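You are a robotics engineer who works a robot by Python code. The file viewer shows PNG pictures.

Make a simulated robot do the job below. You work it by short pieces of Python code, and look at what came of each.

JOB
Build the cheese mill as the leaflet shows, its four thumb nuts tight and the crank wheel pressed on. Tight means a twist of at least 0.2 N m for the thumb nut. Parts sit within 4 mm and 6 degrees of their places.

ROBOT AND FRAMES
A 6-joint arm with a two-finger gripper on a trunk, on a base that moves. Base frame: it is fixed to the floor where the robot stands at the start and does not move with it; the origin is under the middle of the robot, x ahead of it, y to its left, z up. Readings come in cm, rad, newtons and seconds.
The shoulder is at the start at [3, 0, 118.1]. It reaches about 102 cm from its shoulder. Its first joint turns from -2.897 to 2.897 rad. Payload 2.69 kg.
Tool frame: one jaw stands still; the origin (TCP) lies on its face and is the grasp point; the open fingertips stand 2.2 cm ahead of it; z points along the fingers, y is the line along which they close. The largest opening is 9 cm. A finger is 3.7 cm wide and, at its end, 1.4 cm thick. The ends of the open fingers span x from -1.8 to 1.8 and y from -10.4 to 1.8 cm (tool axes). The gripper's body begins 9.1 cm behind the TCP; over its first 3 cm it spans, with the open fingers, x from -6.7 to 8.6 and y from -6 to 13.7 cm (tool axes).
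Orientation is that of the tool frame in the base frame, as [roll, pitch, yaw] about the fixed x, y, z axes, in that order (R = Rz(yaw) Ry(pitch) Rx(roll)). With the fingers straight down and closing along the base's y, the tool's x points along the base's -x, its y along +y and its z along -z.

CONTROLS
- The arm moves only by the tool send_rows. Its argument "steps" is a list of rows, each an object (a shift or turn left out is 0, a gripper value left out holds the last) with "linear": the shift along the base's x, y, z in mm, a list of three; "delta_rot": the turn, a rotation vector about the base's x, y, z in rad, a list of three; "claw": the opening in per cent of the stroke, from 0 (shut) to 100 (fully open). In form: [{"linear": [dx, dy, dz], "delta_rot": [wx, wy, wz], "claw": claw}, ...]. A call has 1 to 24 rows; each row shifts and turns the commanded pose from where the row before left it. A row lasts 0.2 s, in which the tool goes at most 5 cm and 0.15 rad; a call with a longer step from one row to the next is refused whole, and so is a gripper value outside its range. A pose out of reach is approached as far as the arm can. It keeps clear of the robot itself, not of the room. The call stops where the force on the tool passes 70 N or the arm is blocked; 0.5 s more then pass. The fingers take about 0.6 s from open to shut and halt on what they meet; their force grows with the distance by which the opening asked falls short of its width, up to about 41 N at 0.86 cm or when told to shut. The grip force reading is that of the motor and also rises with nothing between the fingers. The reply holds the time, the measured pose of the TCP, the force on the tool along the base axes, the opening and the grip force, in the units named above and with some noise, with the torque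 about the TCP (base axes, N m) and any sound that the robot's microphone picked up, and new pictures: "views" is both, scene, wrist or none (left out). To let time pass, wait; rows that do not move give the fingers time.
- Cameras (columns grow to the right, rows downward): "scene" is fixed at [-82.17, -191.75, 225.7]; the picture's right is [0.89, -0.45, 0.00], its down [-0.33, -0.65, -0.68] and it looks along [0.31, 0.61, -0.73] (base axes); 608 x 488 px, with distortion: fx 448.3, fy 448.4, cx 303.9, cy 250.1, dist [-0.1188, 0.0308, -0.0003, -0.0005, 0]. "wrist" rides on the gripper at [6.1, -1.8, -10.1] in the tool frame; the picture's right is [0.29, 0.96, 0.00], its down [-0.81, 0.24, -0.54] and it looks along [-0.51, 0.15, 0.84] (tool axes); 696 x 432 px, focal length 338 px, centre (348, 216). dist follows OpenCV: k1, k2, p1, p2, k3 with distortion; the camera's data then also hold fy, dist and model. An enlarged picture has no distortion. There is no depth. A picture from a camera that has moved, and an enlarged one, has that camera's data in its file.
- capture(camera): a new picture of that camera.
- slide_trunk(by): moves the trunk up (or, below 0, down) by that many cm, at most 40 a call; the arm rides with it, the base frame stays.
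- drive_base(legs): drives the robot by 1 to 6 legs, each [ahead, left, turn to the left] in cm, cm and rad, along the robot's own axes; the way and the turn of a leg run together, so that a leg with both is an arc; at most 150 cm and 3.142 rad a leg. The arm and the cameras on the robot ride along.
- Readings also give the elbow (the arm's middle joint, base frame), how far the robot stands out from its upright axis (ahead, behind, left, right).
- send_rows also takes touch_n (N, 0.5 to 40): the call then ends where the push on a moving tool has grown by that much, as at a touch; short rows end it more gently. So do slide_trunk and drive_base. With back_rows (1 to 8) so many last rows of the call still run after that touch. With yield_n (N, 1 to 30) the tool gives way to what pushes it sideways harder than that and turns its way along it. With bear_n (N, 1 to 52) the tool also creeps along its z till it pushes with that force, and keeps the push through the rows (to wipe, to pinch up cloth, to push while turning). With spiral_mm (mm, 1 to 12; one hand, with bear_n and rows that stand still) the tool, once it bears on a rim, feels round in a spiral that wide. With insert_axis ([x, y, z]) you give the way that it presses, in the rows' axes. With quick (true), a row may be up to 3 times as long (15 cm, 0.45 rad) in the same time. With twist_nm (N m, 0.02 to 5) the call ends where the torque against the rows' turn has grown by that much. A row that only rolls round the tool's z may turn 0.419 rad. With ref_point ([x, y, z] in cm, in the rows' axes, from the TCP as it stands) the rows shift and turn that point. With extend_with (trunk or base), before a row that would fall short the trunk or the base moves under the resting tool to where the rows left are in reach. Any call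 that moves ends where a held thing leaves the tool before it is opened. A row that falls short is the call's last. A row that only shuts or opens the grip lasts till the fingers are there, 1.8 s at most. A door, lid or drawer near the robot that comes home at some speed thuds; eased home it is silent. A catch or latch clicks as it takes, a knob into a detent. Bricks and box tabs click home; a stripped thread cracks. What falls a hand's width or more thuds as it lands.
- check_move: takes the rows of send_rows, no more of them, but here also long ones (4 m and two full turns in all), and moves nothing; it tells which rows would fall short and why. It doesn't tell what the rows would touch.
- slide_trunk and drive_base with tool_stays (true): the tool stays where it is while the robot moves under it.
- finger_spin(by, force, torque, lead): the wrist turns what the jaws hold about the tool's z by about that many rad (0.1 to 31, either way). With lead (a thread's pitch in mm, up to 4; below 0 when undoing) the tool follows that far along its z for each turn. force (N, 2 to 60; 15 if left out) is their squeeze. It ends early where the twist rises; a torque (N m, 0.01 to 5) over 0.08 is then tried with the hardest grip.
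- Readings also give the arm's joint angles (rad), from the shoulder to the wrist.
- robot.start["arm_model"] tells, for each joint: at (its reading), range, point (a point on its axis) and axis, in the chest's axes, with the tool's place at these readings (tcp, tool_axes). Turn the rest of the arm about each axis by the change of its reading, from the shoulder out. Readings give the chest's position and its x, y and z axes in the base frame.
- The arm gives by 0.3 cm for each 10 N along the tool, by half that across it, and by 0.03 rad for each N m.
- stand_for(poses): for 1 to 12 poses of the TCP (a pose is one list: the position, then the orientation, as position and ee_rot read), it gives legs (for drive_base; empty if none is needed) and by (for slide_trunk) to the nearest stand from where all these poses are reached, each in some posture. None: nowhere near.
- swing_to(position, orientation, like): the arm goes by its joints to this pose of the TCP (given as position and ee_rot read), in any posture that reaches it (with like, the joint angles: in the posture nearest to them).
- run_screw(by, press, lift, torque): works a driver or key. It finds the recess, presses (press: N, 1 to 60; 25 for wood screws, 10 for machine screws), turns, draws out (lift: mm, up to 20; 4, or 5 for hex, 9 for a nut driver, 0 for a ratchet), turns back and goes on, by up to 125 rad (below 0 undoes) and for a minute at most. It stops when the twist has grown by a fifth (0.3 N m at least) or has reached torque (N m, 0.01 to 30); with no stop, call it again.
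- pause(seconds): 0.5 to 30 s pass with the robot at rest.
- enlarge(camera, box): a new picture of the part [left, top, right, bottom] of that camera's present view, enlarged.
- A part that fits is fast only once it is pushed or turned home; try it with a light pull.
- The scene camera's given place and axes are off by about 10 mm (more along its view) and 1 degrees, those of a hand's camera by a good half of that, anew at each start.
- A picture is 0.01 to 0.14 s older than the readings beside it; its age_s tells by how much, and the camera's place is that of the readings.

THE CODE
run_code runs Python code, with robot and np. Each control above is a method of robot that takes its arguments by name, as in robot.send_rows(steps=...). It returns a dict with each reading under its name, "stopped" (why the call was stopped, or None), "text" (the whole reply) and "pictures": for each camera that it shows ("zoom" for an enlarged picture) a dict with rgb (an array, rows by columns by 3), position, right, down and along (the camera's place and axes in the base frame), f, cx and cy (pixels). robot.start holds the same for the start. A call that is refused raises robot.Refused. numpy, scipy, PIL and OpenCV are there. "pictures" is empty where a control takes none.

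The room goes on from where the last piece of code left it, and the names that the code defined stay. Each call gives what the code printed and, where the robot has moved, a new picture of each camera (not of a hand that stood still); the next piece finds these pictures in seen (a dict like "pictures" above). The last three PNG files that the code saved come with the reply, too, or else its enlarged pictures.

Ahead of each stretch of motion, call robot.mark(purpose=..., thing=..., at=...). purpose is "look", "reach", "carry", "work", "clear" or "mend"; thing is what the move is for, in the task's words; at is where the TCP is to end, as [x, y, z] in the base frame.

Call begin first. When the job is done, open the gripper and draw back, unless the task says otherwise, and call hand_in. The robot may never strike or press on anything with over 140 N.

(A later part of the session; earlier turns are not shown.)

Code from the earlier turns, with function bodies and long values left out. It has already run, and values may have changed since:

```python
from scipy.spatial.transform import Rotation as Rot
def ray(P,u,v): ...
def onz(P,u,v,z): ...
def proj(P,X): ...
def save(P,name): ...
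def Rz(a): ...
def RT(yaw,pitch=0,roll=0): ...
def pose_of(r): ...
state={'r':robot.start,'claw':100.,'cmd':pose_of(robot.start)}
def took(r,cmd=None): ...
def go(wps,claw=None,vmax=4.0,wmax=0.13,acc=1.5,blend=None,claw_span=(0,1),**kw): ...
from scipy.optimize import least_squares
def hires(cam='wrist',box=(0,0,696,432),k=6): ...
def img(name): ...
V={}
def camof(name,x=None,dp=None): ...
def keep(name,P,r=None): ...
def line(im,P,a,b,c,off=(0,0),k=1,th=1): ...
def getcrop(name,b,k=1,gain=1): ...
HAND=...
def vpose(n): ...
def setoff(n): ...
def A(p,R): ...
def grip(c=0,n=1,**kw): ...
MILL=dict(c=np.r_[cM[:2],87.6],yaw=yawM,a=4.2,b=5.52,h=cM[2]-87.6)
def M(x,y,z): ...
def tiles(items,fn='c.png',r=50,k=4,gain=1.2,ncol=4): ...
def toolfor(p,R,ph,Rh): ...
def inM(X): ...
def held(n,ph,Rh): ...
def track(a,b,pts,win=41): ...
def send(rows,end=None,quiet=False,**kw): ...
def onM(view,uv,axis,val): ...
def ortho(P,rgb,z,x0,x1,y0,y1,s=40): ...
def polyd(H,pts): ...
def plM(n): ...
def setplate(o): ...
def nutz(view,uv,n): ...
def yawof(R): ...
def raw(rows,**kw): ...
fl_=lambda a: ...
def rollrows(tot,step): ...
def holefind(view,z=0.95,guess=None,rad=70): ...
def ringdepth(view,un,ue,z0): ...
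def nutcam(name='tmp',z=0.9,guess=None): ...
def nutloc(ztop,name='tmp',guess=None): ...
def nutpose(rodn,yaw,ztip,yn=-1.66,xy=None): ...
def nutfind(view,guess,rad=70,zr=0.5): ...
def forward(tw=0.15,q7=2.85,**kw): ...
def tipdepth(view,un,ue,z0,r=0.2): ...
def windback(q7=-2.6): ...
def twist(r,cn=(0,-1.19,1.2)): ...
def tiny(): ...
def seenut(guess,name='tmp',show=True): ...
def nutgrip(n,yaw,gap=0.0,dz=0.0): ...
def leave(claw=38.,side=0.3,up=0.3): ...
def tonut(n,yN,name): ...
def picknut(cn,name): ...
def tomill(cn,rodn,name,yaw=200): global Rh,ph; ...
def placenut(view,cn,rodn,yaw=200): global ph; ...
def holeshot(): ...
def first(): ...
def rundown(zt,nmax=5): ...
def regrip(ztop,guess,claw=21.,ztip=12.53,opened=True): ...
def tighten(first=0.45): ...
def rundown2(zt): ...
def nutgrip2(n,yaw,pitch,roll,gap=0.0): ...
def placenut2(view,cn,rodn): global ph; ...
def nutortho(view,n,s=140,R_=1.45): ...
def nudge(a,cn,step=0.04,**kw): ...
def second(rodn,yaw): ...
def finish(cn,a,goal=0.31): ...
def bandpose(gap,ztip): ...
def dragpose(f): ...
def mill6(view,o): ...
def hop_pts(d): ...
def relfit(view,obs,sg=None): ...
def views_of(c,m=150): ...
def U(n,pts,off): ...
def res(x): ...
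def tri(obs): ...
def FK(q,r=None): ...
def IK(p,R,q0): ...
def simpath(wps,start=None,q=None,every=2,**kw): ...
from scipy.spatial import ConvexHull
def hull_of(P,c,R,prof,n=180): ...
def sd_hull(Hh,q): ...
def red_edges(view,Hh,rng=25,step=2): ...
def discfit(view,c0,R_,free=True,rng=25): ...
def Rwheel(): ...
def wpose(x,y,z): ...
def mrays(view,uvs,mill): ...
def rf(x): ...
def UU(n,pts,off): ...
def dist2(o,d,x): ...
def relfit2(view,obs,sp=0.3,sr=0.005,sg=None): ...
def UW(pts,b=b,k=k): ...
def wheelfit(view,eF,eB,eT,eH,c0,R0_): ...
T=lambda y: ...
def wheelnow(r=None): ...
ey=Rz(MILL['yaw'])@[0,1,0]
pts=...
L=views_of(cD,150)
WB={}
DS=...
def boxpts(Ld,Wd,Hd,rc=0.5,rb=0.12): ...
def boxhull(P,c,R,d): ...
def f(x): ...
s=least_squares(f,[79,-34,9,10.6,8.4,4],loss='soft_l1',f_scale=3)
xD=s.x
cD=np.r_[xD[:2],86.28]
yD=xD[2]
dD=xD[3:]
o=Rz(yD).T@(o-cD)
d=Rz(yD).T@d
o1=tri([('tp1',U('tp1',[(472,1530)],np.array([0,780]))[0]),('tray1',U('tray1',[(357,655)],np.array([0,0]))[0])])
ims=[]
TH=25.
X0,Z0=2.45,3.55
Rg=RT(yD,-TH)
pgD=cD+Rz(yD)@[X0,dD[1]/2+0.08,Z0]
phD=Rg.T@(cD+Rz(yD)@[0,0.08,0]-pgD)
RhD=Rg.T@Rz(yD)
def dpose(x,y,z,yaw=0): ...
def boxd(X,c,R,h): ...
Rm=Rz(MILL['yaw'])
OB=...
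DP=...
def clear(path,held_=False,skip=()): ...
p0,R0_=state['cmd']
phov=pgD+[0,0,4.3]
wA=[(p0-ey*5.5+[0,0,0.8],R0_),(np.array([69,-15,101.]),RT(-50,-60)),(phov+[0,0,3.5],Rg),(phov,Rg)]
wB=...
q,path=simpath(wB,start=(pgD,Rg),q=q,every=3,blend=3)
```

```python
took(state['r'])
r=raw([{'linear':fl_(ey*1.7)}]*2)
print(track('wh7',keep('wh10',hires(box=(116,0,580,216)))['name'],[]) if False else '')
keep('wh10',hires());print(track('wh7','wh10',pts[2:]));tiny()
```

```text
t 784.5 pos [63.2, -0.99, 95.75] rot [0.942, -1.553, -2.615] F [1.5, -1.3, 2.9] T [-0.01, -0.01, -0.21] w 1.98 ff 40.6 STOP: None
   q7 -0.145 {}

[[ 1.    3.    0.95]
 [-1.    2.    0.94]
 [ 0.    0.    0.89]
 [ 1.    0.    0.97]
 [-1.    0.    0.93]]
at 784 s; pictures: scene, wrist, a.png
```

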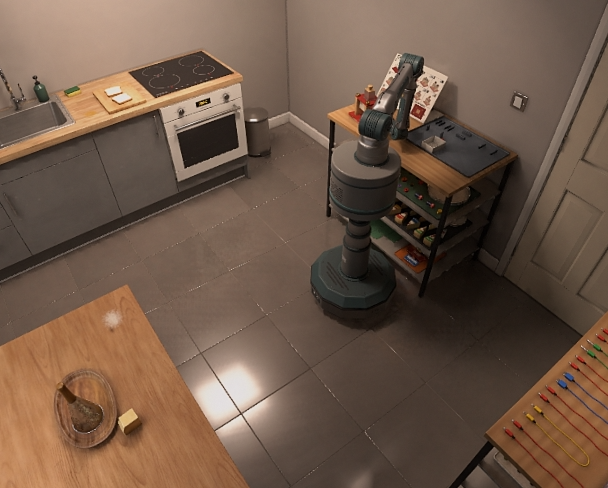

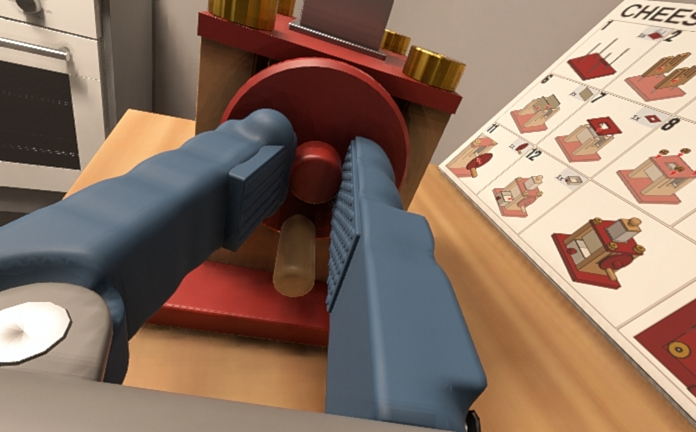

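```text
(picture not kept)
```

```python
robot.mark(purpose='clear',thing='crank wheel',at=fl_(pose_of(state['r'])[0]-5.5*ey))
R=pose_of(state['r'])[1]
r=send([{'claw':36.},{'linear':fl_(R[:,1]*3.0-ey*2.0)}]);state['off']=(np.zeros(3),np.eye(3))
p0,R0_=state['cmd']
wA=[(p0-ey*5.8+[0,0,0.9],R0_),(np.array([69,-15,101.]),RT(-50,-60)),(phov+Rz(yD)@[0,0.2,3.5],Rg),(phov+Rz(yD)@[0,0.2,0],Rg)]
robot.mark(purpose='reach',thing='drawer',at=fl_(pgD))
r=go(wA,claw=20,claw_span=(0.4,0.8),vmax=3.8,wmax=0.125,acc=1.1,blend=2.5)
assert not r['stopped']
keep('dr1',hires())
P=camof('dr1');I=img('dr1');im=getcrop('dr1',[0,0,I.shape[1],I.shape[0]],0.38,1.2)
for z in (0.1,3.95):
    cs=[cD+Rz(yD)@[sx*dD[0]/2,sy*dD[1]/2,z] for sx,sy in ((1,1),(-1,1),(-1,-1),(1,-1))]
    for i in range(4): line(im,P,cs[i],cs[(i+1)%4],(0,255,0),(0,0),0.38)
save(im,'a.png')
z=robot.enlarge(camera='scene',box=[335,72,405,130]);save(z['pictures']['zoom']['rgb'],'b.png')
```

```text
t 785.8 pos [63.47, -1.07, 95.78] rot [0.777, -1.553, -2.444] F [-0.7, 0.0, -0.8] T [0.01, 0.01, 0.0] w 3.2 ff 0.4 STOP: None
t 790.8 pos [80.54, -28.87, 94.15] rot [-3.131, -0.443, -2.978] F [0.4, 0.4, -0.2] T [0.0, -0.03, 0.0] w 1.84 ff 0.1 STOP: None
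at 791 s; pictures: scene, wrist, a.png, b.png
```

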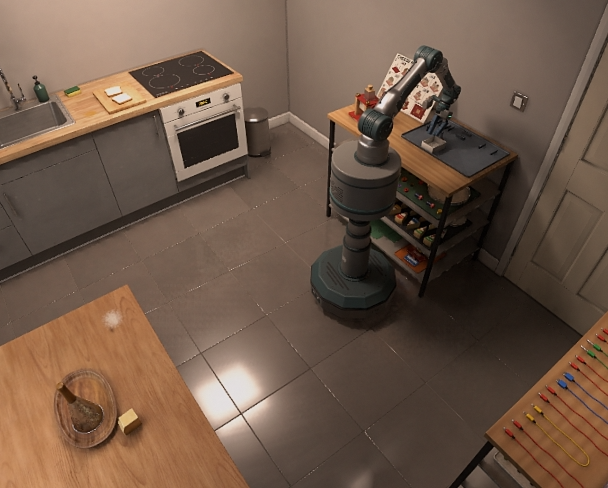

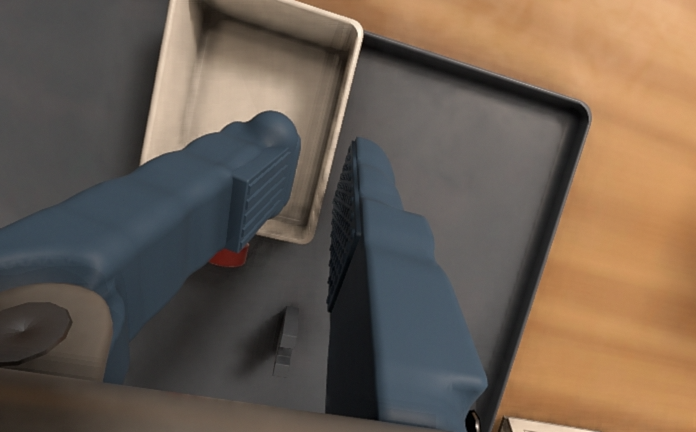

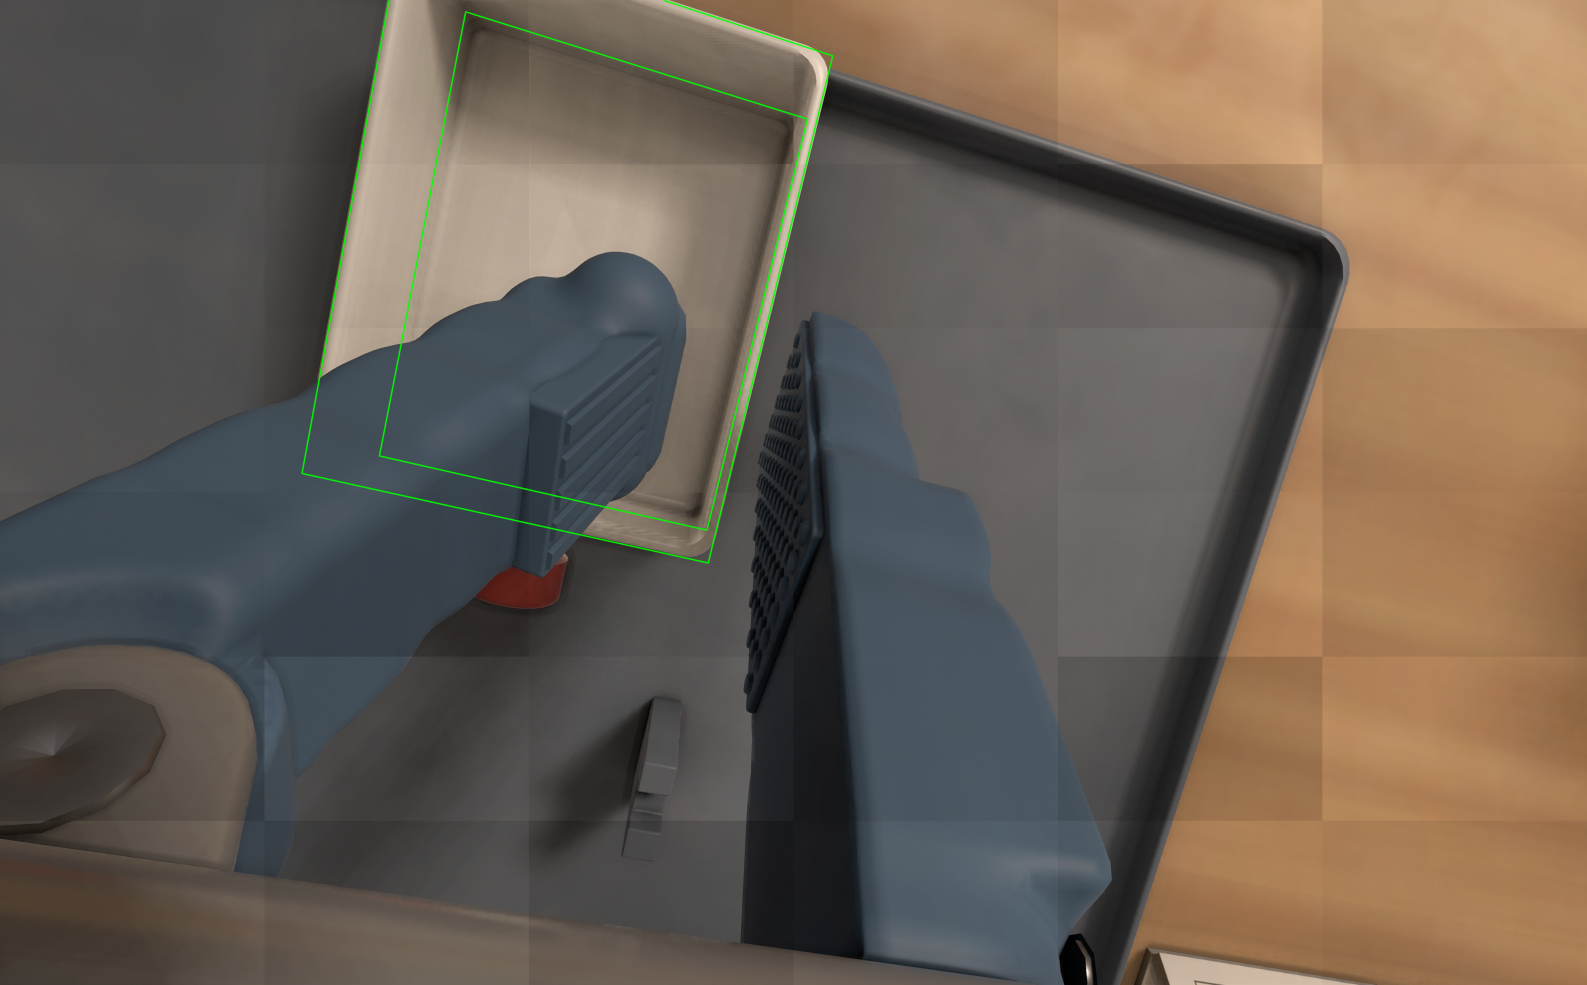

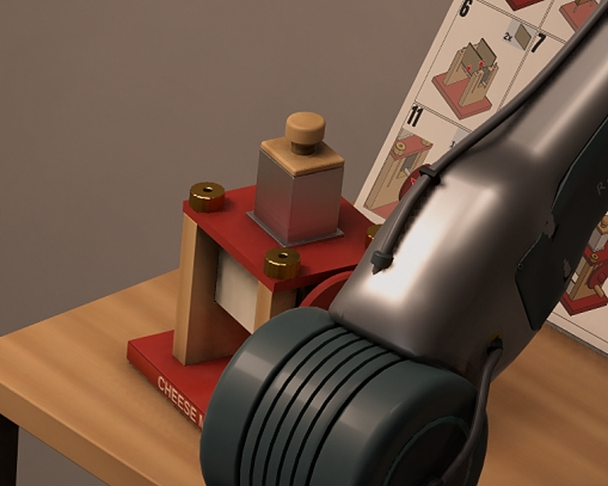

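```python
setoff('dr1')
pgD=cD+Rz(yD)@[X0,dD[1]/2+0.1,Z0]
r=go([A(pgD+Rz(yD)@[0,0.12,1.2],Rg),A(pgD,Rg)],vmax=1.0,acc=0.6,blend=0.5,touch_n=4)
assert not r['stopped']
r=grip(0);keep('dr2',hires())
def drawdrawer(view,c,R,P=None,k=0.38,fn='a.png',b=None):
    P=P or camof(view);I=img(view);b=b or [0,0,I.shape[1],I.shape[0]];im=getcrop(view,b,k,1.2)
    for z in (0.1,3.95):
        cs=[c+R@[sx*dD[0]/2,sy*dD[1]/2,z] for sx,sy in ((1,1),(-1,1),(-1,-1),(1,-1))]
        for i in range(4): line(im,P,cs[i],cs[(i+1)%4],(0,255,0),b[:2],k)
    save(im,fn);return im
im=drawdrawer('dr2',cD+Rz(yD)@[0,0.1,0],Rz(yD))
```

```text
cmd-actual [ 0.007 -0.074  0.015] [ 0.01  -0.006 -0.001]
t 793.1 pos [80.56, -29.13, 89.79] rot [-3.14, -0.431, -2.977] F [-0.6, 0.2, -0.1] T [-0.01, -0.01, 0.02] w 1.84 ff 0.0 STOP: None
t 793.8 pos [80.49, -29.11, 89.74] rot [-3.14, -0.433, -2.977] F [0.0, -1.0, -0.4] T [0.05, 0.01, 0.01] w 0.32 ff 38.5 STOP: None
at 794 s; pictures: scene, wrist, a.png
```

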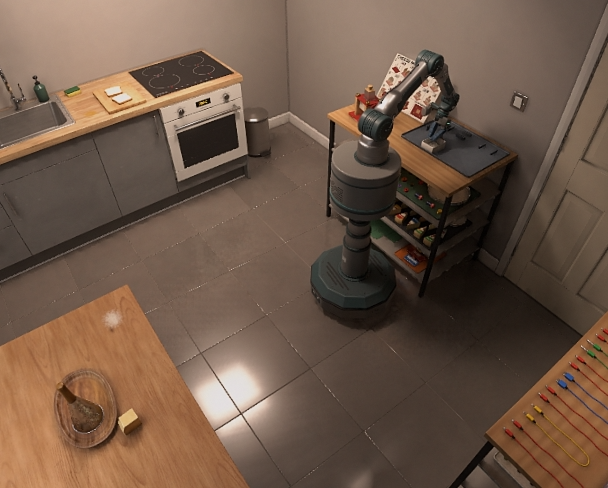

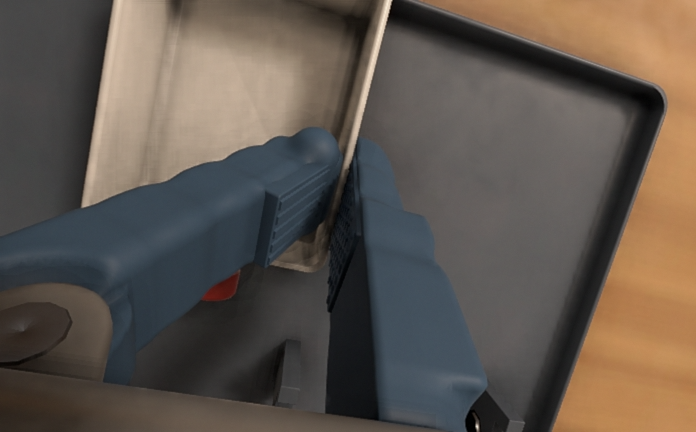

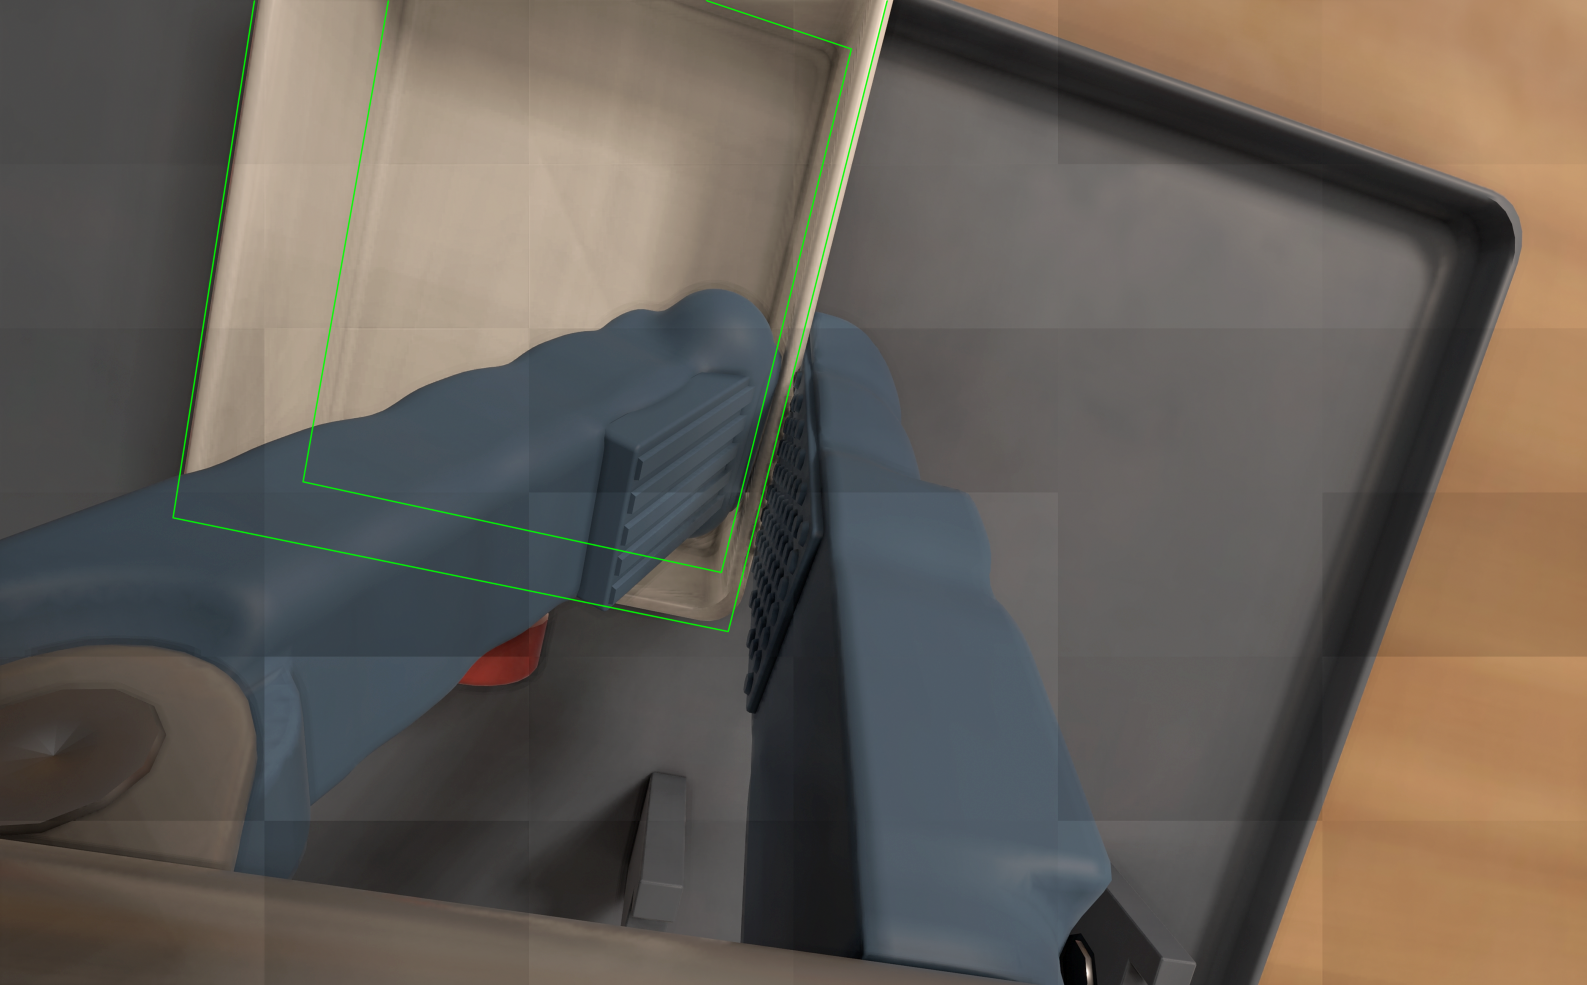

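```python
assert 0.2<state['r']['grip_width']<0.45 and state['r']['finger_force']>30
p,R=vpose('dr2');phD=R.T@(cD+Rz(yD)@[-0.03,0.15,0]-p);RhD=R.T@Rz(yD);print(phD)
state['off']=(np.zeros(3),np.eye(3));p0,R0_=state['cmd']
wB=[(p0+[0,0,7],R0_),(np.array([62,-21,97.]),RT(95,-TH)),dpose(-14.5,-12,3.2,-12),dpose(-13.5,-0.07,1.5),dpose(-12.2,-0.07,0.9)]
q,path=simpath(wB,every=50,blend=3);clear(path,True,('drawer',))
robot.mark(purpose='carry',thing='drawer',at=fl_(dpose(-6,-0.07,0)[0]))
r=go(wB,vmax=3.8,wmax=0.125,acc=1.0,blend=3)
assert not r['stopped']
keep('dr3',hires());im=drawdrawer('dr3',*held('dr3',phD,RhD))
```

```text
[ 0.746 -4.233  4.159]
0 [ 80.6 -29.2  90.7] [-0.24  0.95  0.    1.5   0.05  1.12  0.05] dq 0.02 wrist [ 90.4 -27.8 112.4] low hand [ 81.4 -29.1  88. ]
28 [47.9  5.7 92.1] [-1.41  0.73  0.    1.97 -0.88  0.57 -0.91] dq 0.02 wrist [ 37.9   6.1 113.7] low hand [47.1  3.9 89.3]
{('drawer', 'handle'): (3.7, 22), ('drawer', 'base'): (0.9, 28), ('drawer', 'disc'): (3.5, 23), ('drawer', 'frR'): (1.2, 28), ('drawer', 'panel'): (3.4, 28), ('drawer', 'frL'): (1.2, 28)}
t 802.0 pos [47.86, 5.85, 92.03] rot [-3.132, -0.433, -0.045] F [0.5, 0.2, -0.7] T [0.0, 0.04, 0.02] w 0.28 ff 37.4 STOP: None
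at 802 s; pictures: scene, wrist, a.png
```

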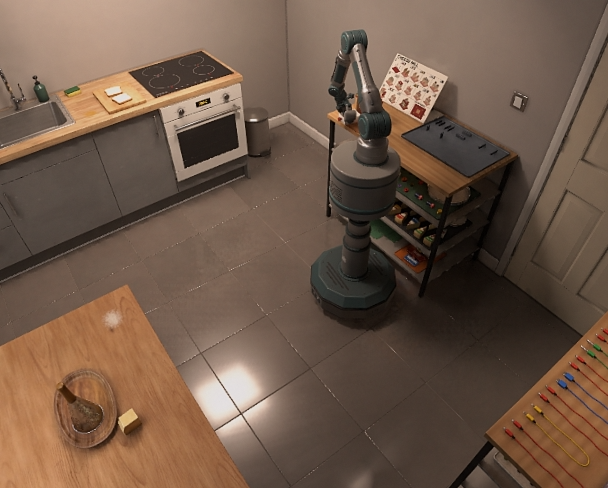

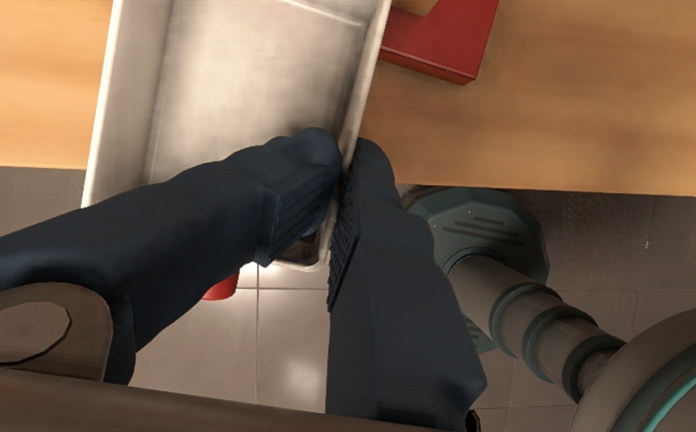

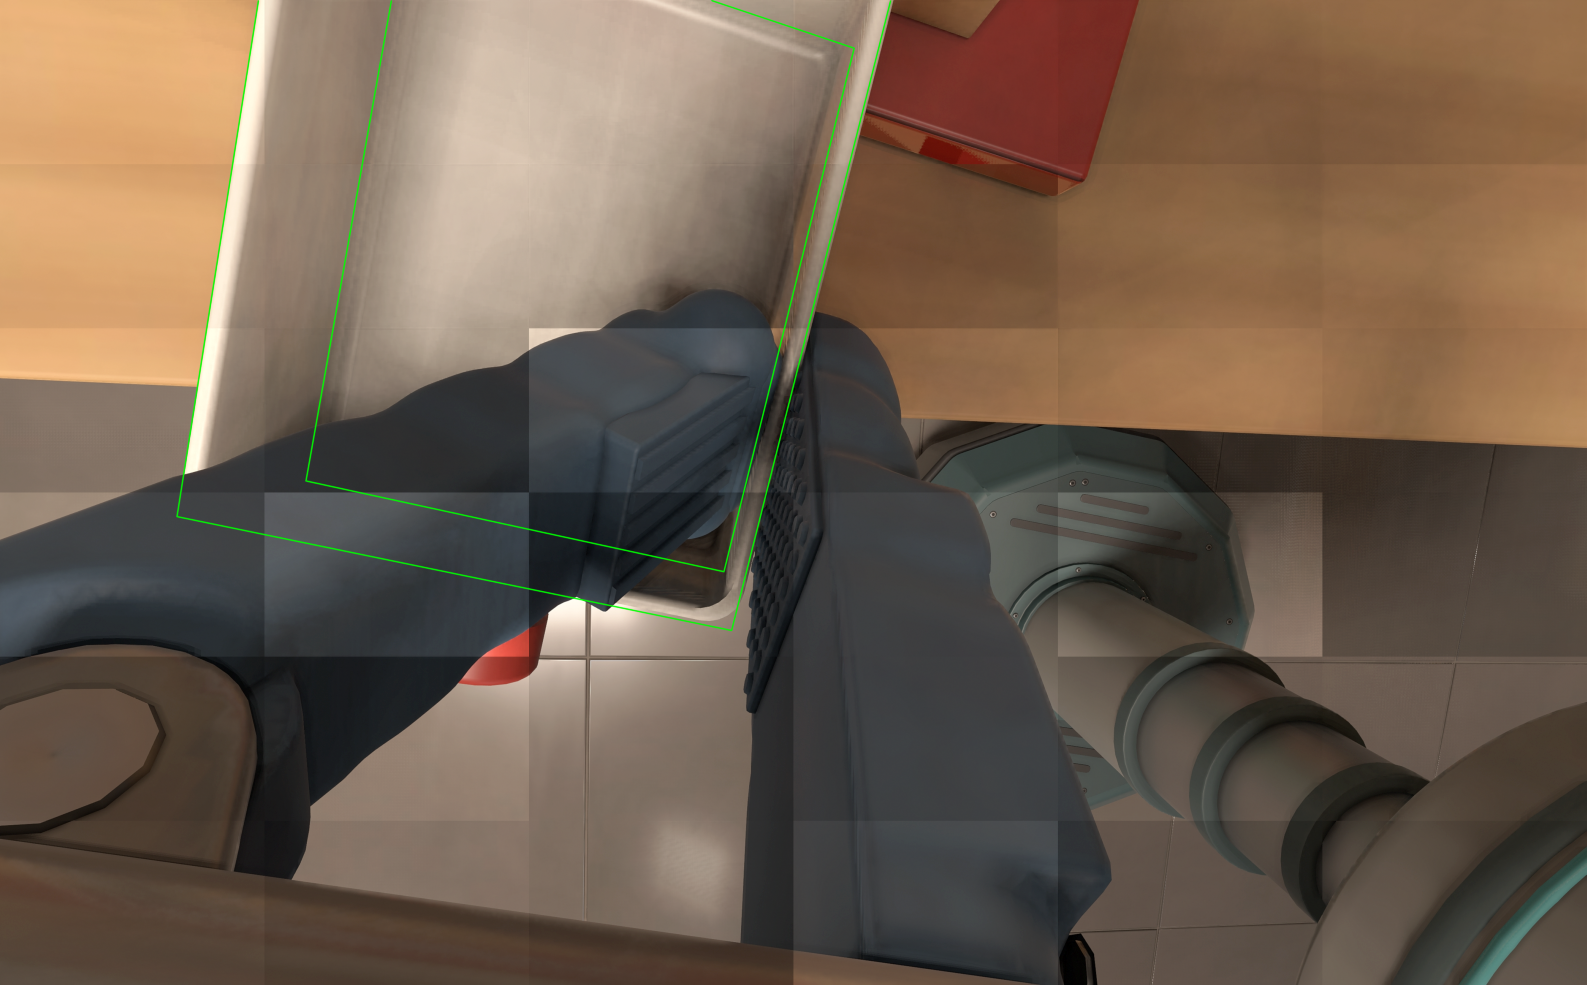

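```python
for n_,u in (('base corner',(1085,181)),('base edge',(868,108)),('base side',(1138,0)),('frame foot',(969,38)),('frame foot front',(893,13))): print(n_,onM('dr3',np.array(u)/0.38,2,-0.03))
pp,RR=held('dr3',phD,RhD);print(inM(pp),np.degrees(Rot.from_matrix(Rz(MILL['yaw']+180).T@RR).as_rotvec()))
print(track('dr2','dr3',[np.array([1870,1630.]),np.array([1300,1790.]),np.array([2190,160.])]))
setoff('dr3');tiny()
```

```text
base corner [-7.451 -9.879 -0.03 ]
base edge [-7.394 -4.757 -0.03 ]
base side [-3.561 -9.88  -0.03 ]
frame foot [-5.413 -6.483 -0.03 ]
frame foot front [-5.435 -4.77  -0.03 ]
[-12.232   0.156   0.842] [-0.421  0.026  0.194]
[[ 0.    0.    0.81]
 [ 0.   -1.    0.83]
 [ 1.    2.    0.33]]
cmd-actual [ 0.011 -0.193  0.09 ] [-0.007  0.001 -0.003]
at 802 s; pictures: a.png
```

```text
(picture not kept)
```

```python
T=lambda x,z: A(*dpose(x,0.0,z))
tp=RhD.T@(np.array([1.85,0.8,2.35])-phD);print('forward finger corner in drawer frame',tp)
xs=-5.42+tp[0]-0.28;print(xs)
r=go([T(-11.3,0.28),T(xs,0.22)],vmax=0.5,acc=0.4,blend=0.3,touch_n=4)
p,R=pose_of(r);print(inM(p+R@phD))
if not r['stopped']:
    r=go([T(xs,-0.25)],vmax=0.15,acc=0.15,touch_n=3.5);p,R=pose_of(r);print(inM(p+R@phD))
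keep('dr4',hires());im=drawdrawer('dr4',*held('dr4',phD,RhD))
```

```text
forward finger corner in drawer frame [-0.249  5.036  2.098]
-5.949081138177262
t 805.2 pos [54.02, 5.45, 91.32] rot [-3.136, -0.43, -0.047] F [0.2, -0.5, -1.0] T [-0.02, 0.03, -0.02] w 0.28 ff 37.9 STOP: None
[-6.071 -0.024  0.174]
t 806.5 pos [54.17, 5.56, 91.24] rot [-3.132, -0.433, -0.047] F [0.5, -0.2, 1.4] T [-0.04, -0.06, 0.0] w 0.28 ff 37.6 STOP: stopped in row 4: the force on the tool changed by as much as was asked; the commanded pose now lies on the row's line, as far along as the tool got
[-5.923  0.109  0.117]
at 806 s; pictures: scene, wrist, a.png
```

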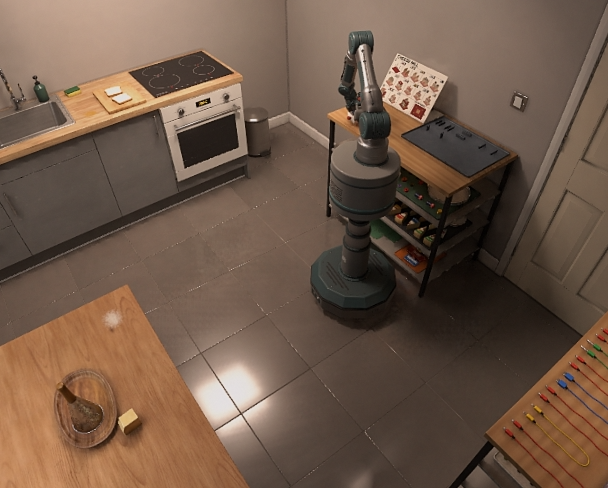

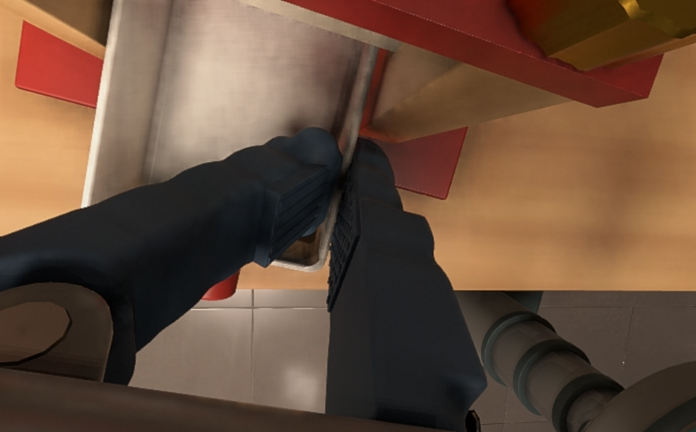

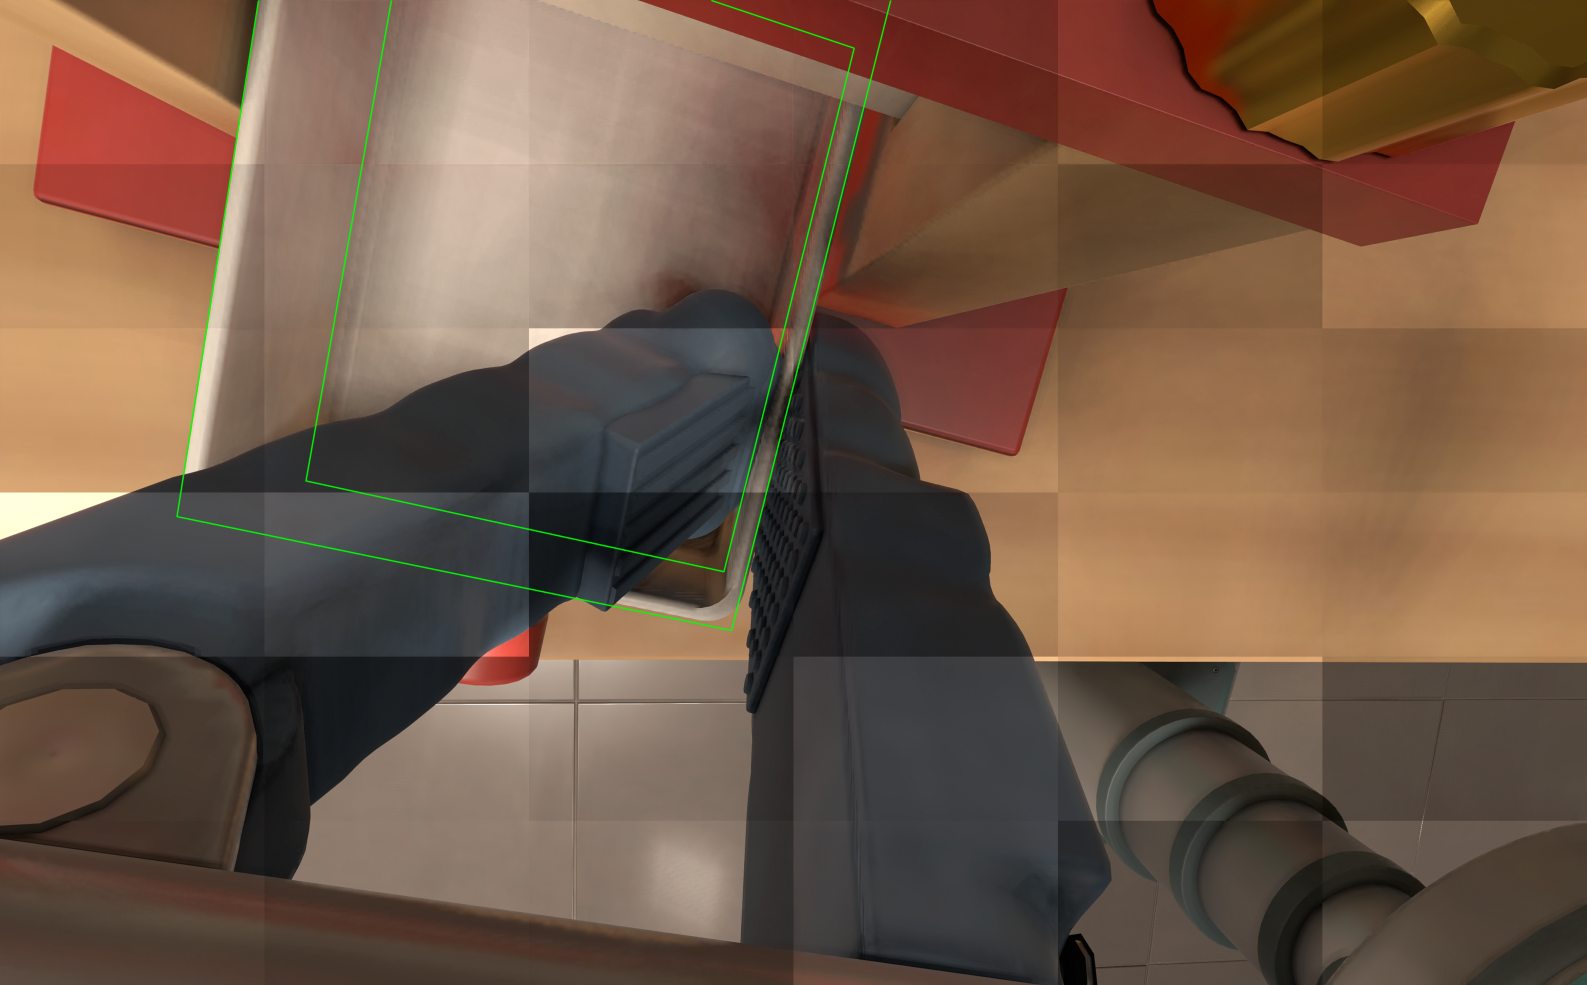

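```python
robot.mark(purpose='clear',thing='drawer',at=fl_(M(-10,-4.5,7.3)))
leave(claw=14.,side=0.3,up=0.25)
p0,R0_=state['cmd'];Rp=RT(MILL['yaw']+180,-TH);print(inM(p0))
wC=[(p0+Rz(MILL['yaw'])@[-0.5,0,4.0],R0_),(M(-15.5,-3.0,7.7),Rp),(M(-17.6,0.25,5.0),Rp),(M(-17.2,0.25,3.75),Rp)]
OB['drawer']=(M(-5.92,0.05,2),Rm,np.r_[dD[:2]/2,2]);OB['knob']=(M(-12.6,0.05,2.3),Rm,np.array([1.15,1.1,1.1]))
q,path=simpath(wC,every=50,blend=1.5,vmax=2.5,acc=1.0);clear(path[3:])
robot.mark(purpose='reach',thing='drawer',at=fl_(wC[-1][0]))
r=go(wC,vmax=2.5,acc=1.0,blend=1.5)
assert not r['stopped']
keep('dr5',hires());im=drawdrawer('dr5',M(-5.92,0.05,0),Rz(MILL['yaw']+180))
```

```text
t 807.7 pos [54.08, 5.24, 91.49] rot [-3.134, -0.431, -0.046] F [-0.6, 0.6, 1.5] T [-0.02, -0.01, -0.01] w 1.27 ff 0.0 STOP: None
[-8.413 -4.482  3.791]
0 [54.   5.2 92.1] [-1.28  0.73  0.    1.95 -0.92  0.53 -0.99] dq 0.02 wrist [ 44.1   5.5 113.7] low hand [53.2  3.5 89.3]
8 [45.5 10.4 91.4] [-1.46  0.79  0.    1.83 -0.78  0.64 -0.97] dq 0.01 wrist [ 35.5  10.8 113. ] low hand [44.8 10.4 88.7]
{('hand', 'frR'): (3.9, 0), ('hand', 'drawer'): (1.5, 0), ('hand', 'knob'): (0.8, 5)}
t 809.9 pos [45.43, 10.42, 91.45] rot [3.135, -0.434, -0.037] F [-1.2, -0.2, -0.6] T [0.02, 0.02, 0.04] w 1.27 ff 0.0 STOP: None
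at 810 s; pictures: scene, wrist, a.png
```

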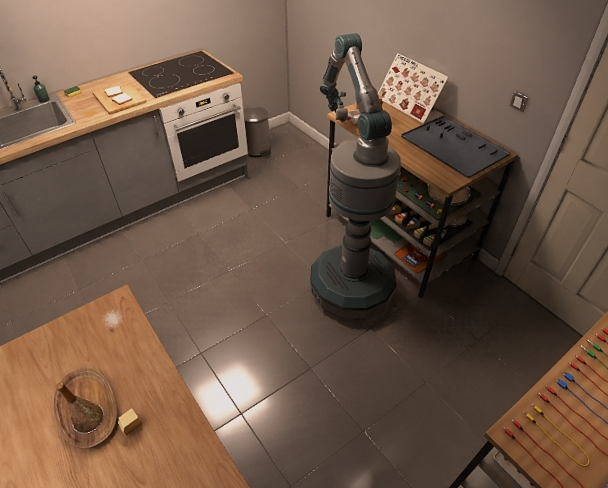

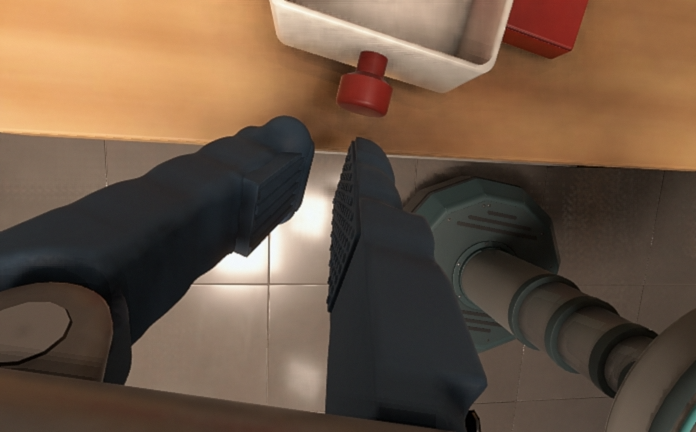

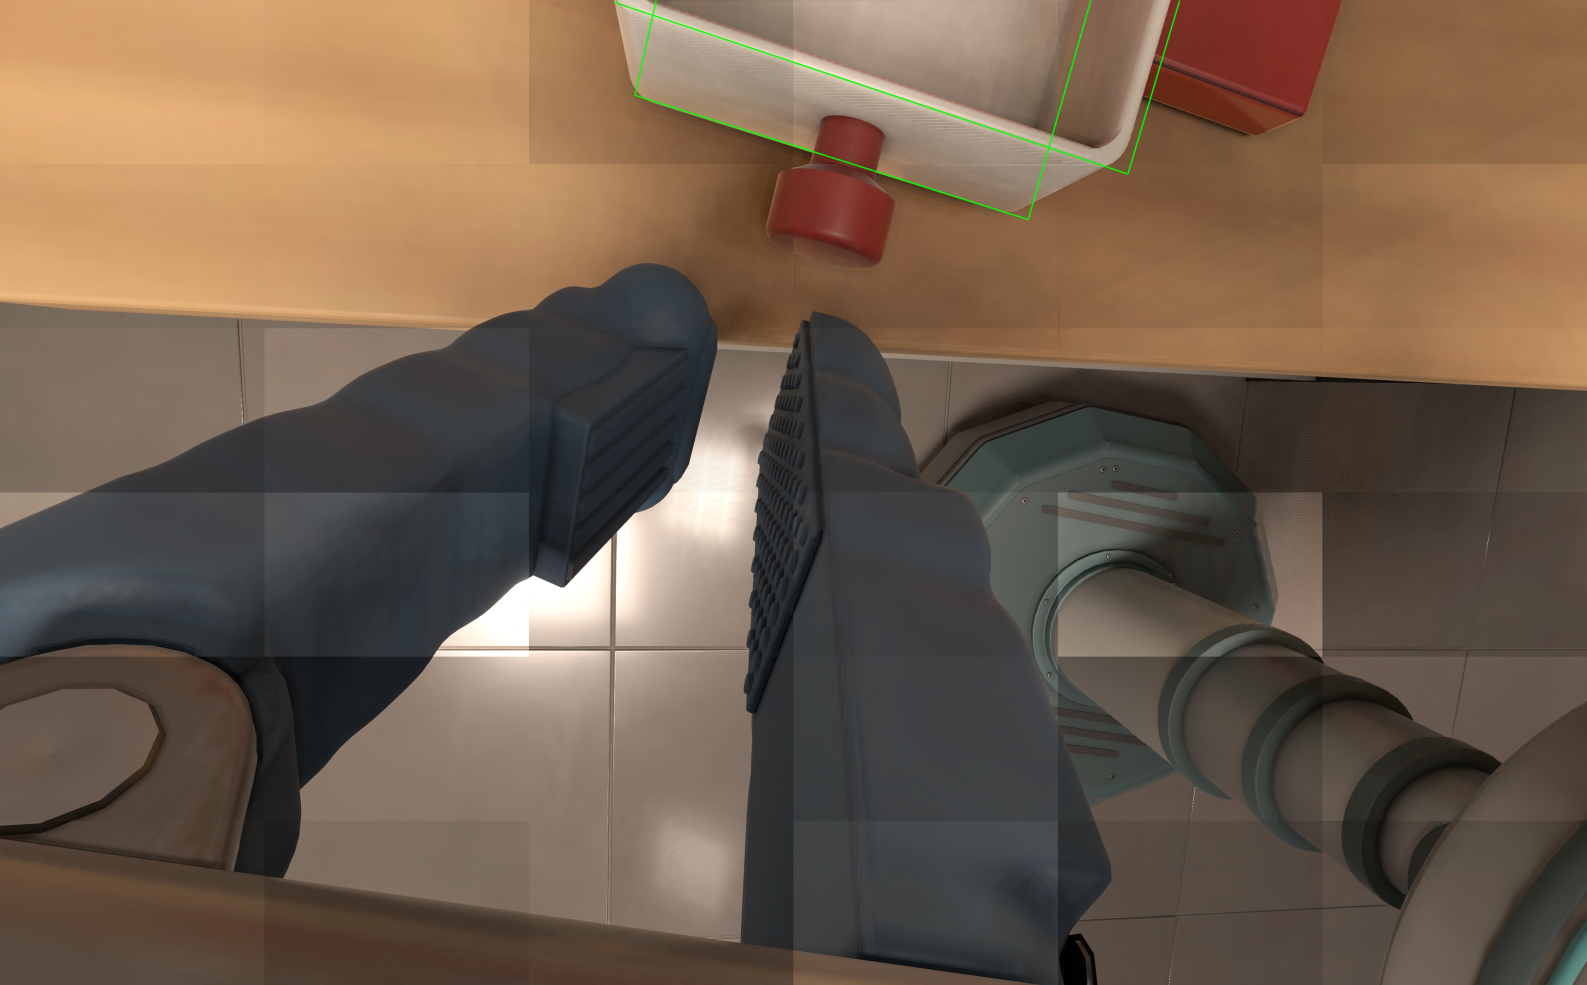

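```python
print('neck top',onM('dr5',np.array([853,117])/0.38,0,-11.4),'knob end',onM('dr5',np.array([825,243])/0.38,0,-13.68))
p,R=vpose('dr5');print('finger corner',inM(p+R@[1.85,0.2,2.35]))
ex=Rz(MILL['yaw'])@[1,0,0];p0=state['cmd'][0]
robot.mark(purpose='work',thing='drawer',at=fl_(M(-10.45,0.25,3.6)))
rows=[{'linear':fl_(ex*s+[0,0,-0.7 if i<2 else 0])} for i,s in enumerate([3,4]+[4.5]*11+[3.5,2.5,2,1.5,1.5,1.2,1.2,1.2,1.2])]
r=send(rows,touch_n=3.5);print(inM(pose_of(r)[0]),[l for l in r['text'].split('\n') if 'heard' in l])
keep('dr6',hires());im=drawdrawer('dr6',M(0,0,0),Rz(MILL['yaw']+180))
```

```text
neck top [-11.4     0.307   2.59 ] knob end [-13.68    0.306   3.15 ]
finger corner [-14.589   0.172   2.358]
t 814.6 pos [52.75, 9.93, 91.3] rot [3.136, -0.435, -0.04] F [0.0, -0.7, -0.1] T [0.02, 0.01, 0.03] w 1.27 ff 0.0 STOP: None
[-9.951  0.144  3.601] []
at 815 s; pictures: scene, wrist, a.png
```

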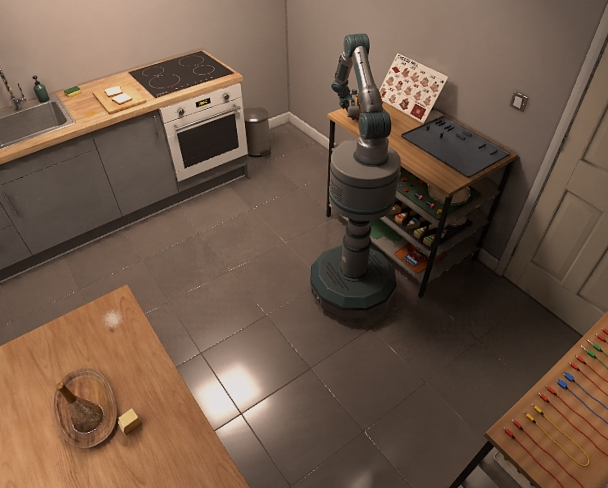

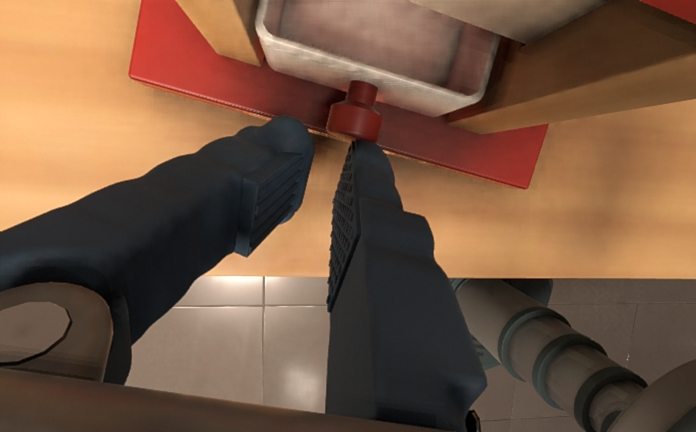

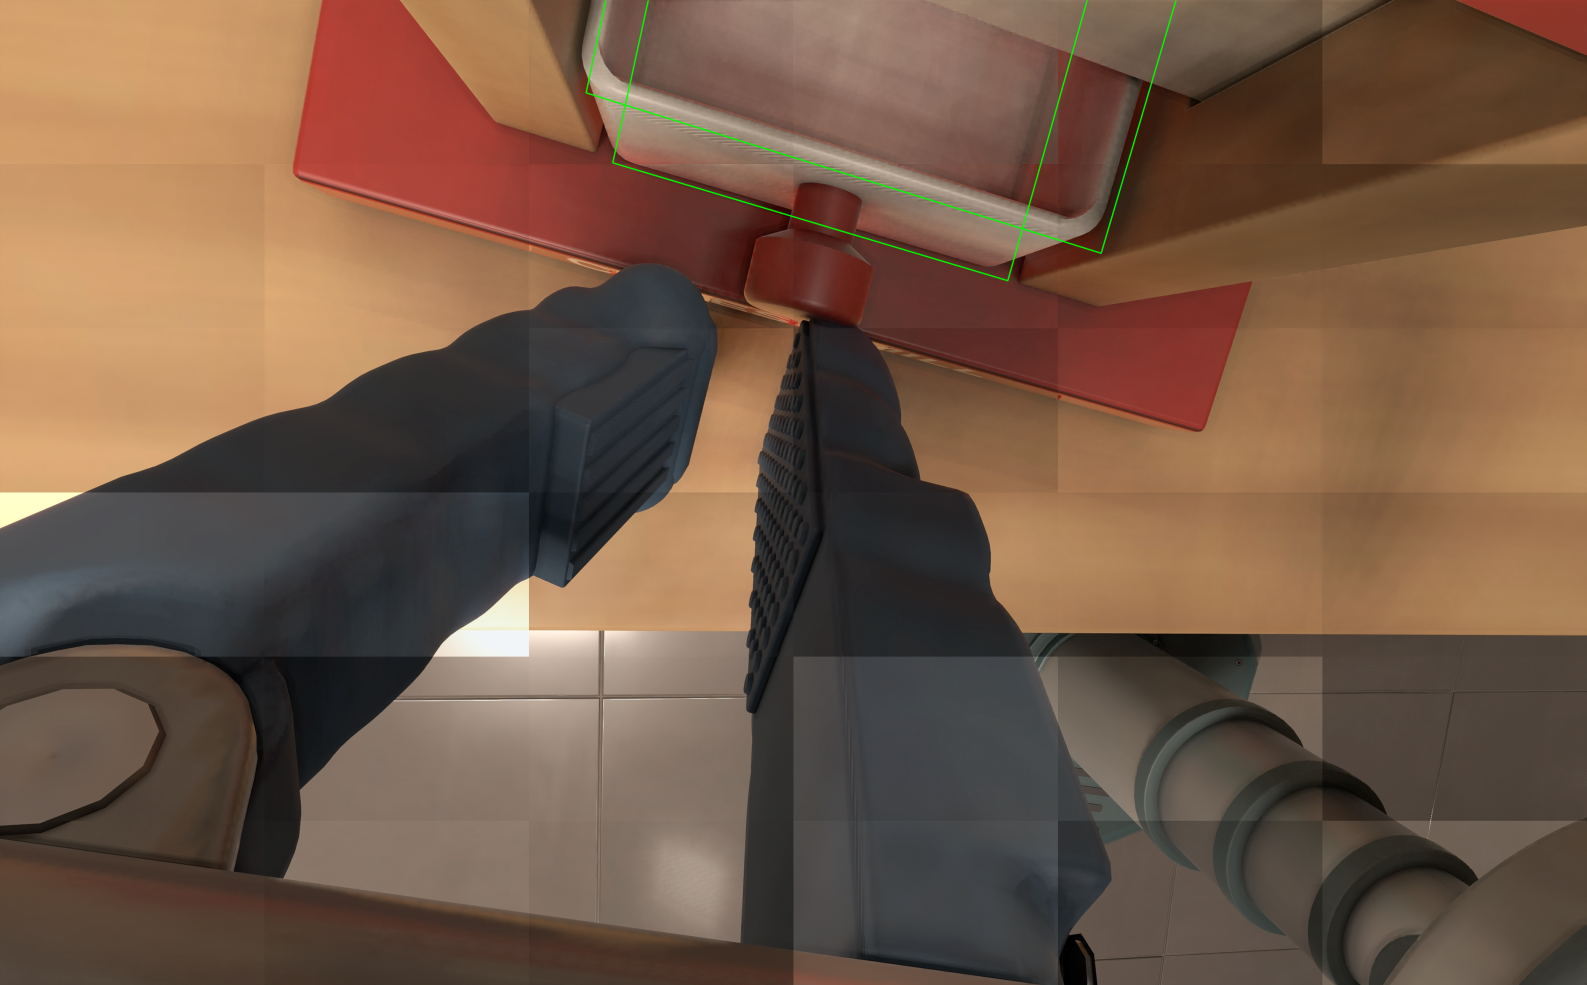

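```python
pts=dict(bL=(294,175),bR=(1203,430),fLo=(497,122),fLi=(597,151),fRi=(1020,282),fRo=(1100,306),d1=(650,168),d2=(975,263),t1=(650,111),t2=(1040,231),kL=(746,298),kR=(860,325))
nm=list(pts);uv=[np.array(pts[k])/0.38 for k in nm];tiles([('dr6',u) for u in uv],r=66,k=3,gain=1.4)
for k_,u in zip(nm,uv): print(k_,onM('dr6',u,2,{'t':3.9,'k':2.0,'d':0.1}.get(k_[0],0)))
```

```text
bL [-7.336  9.884  0.   ]
bR [-7.401 -9.808  0.   ]
fLo [-5.34   6.525  0.   ]
fLi [-5.323  4.6    0.   ]
fRi [-5.406 -4.566  0.   ]
fRo [-5.407 -6.5    0.   ]
d1 [-5.366  3.529  0.1  ]
d2 [-5.318 -3.444  0.1  ]
t1 [-5.435  3.305  3.9  ]
t2 [-5.411 -3.143  3.9  ]
kL [-7.507  1.168  2.   ]
kR [-7.425 -1.005  2.   ]
at 815 s; pictures: c.png
```

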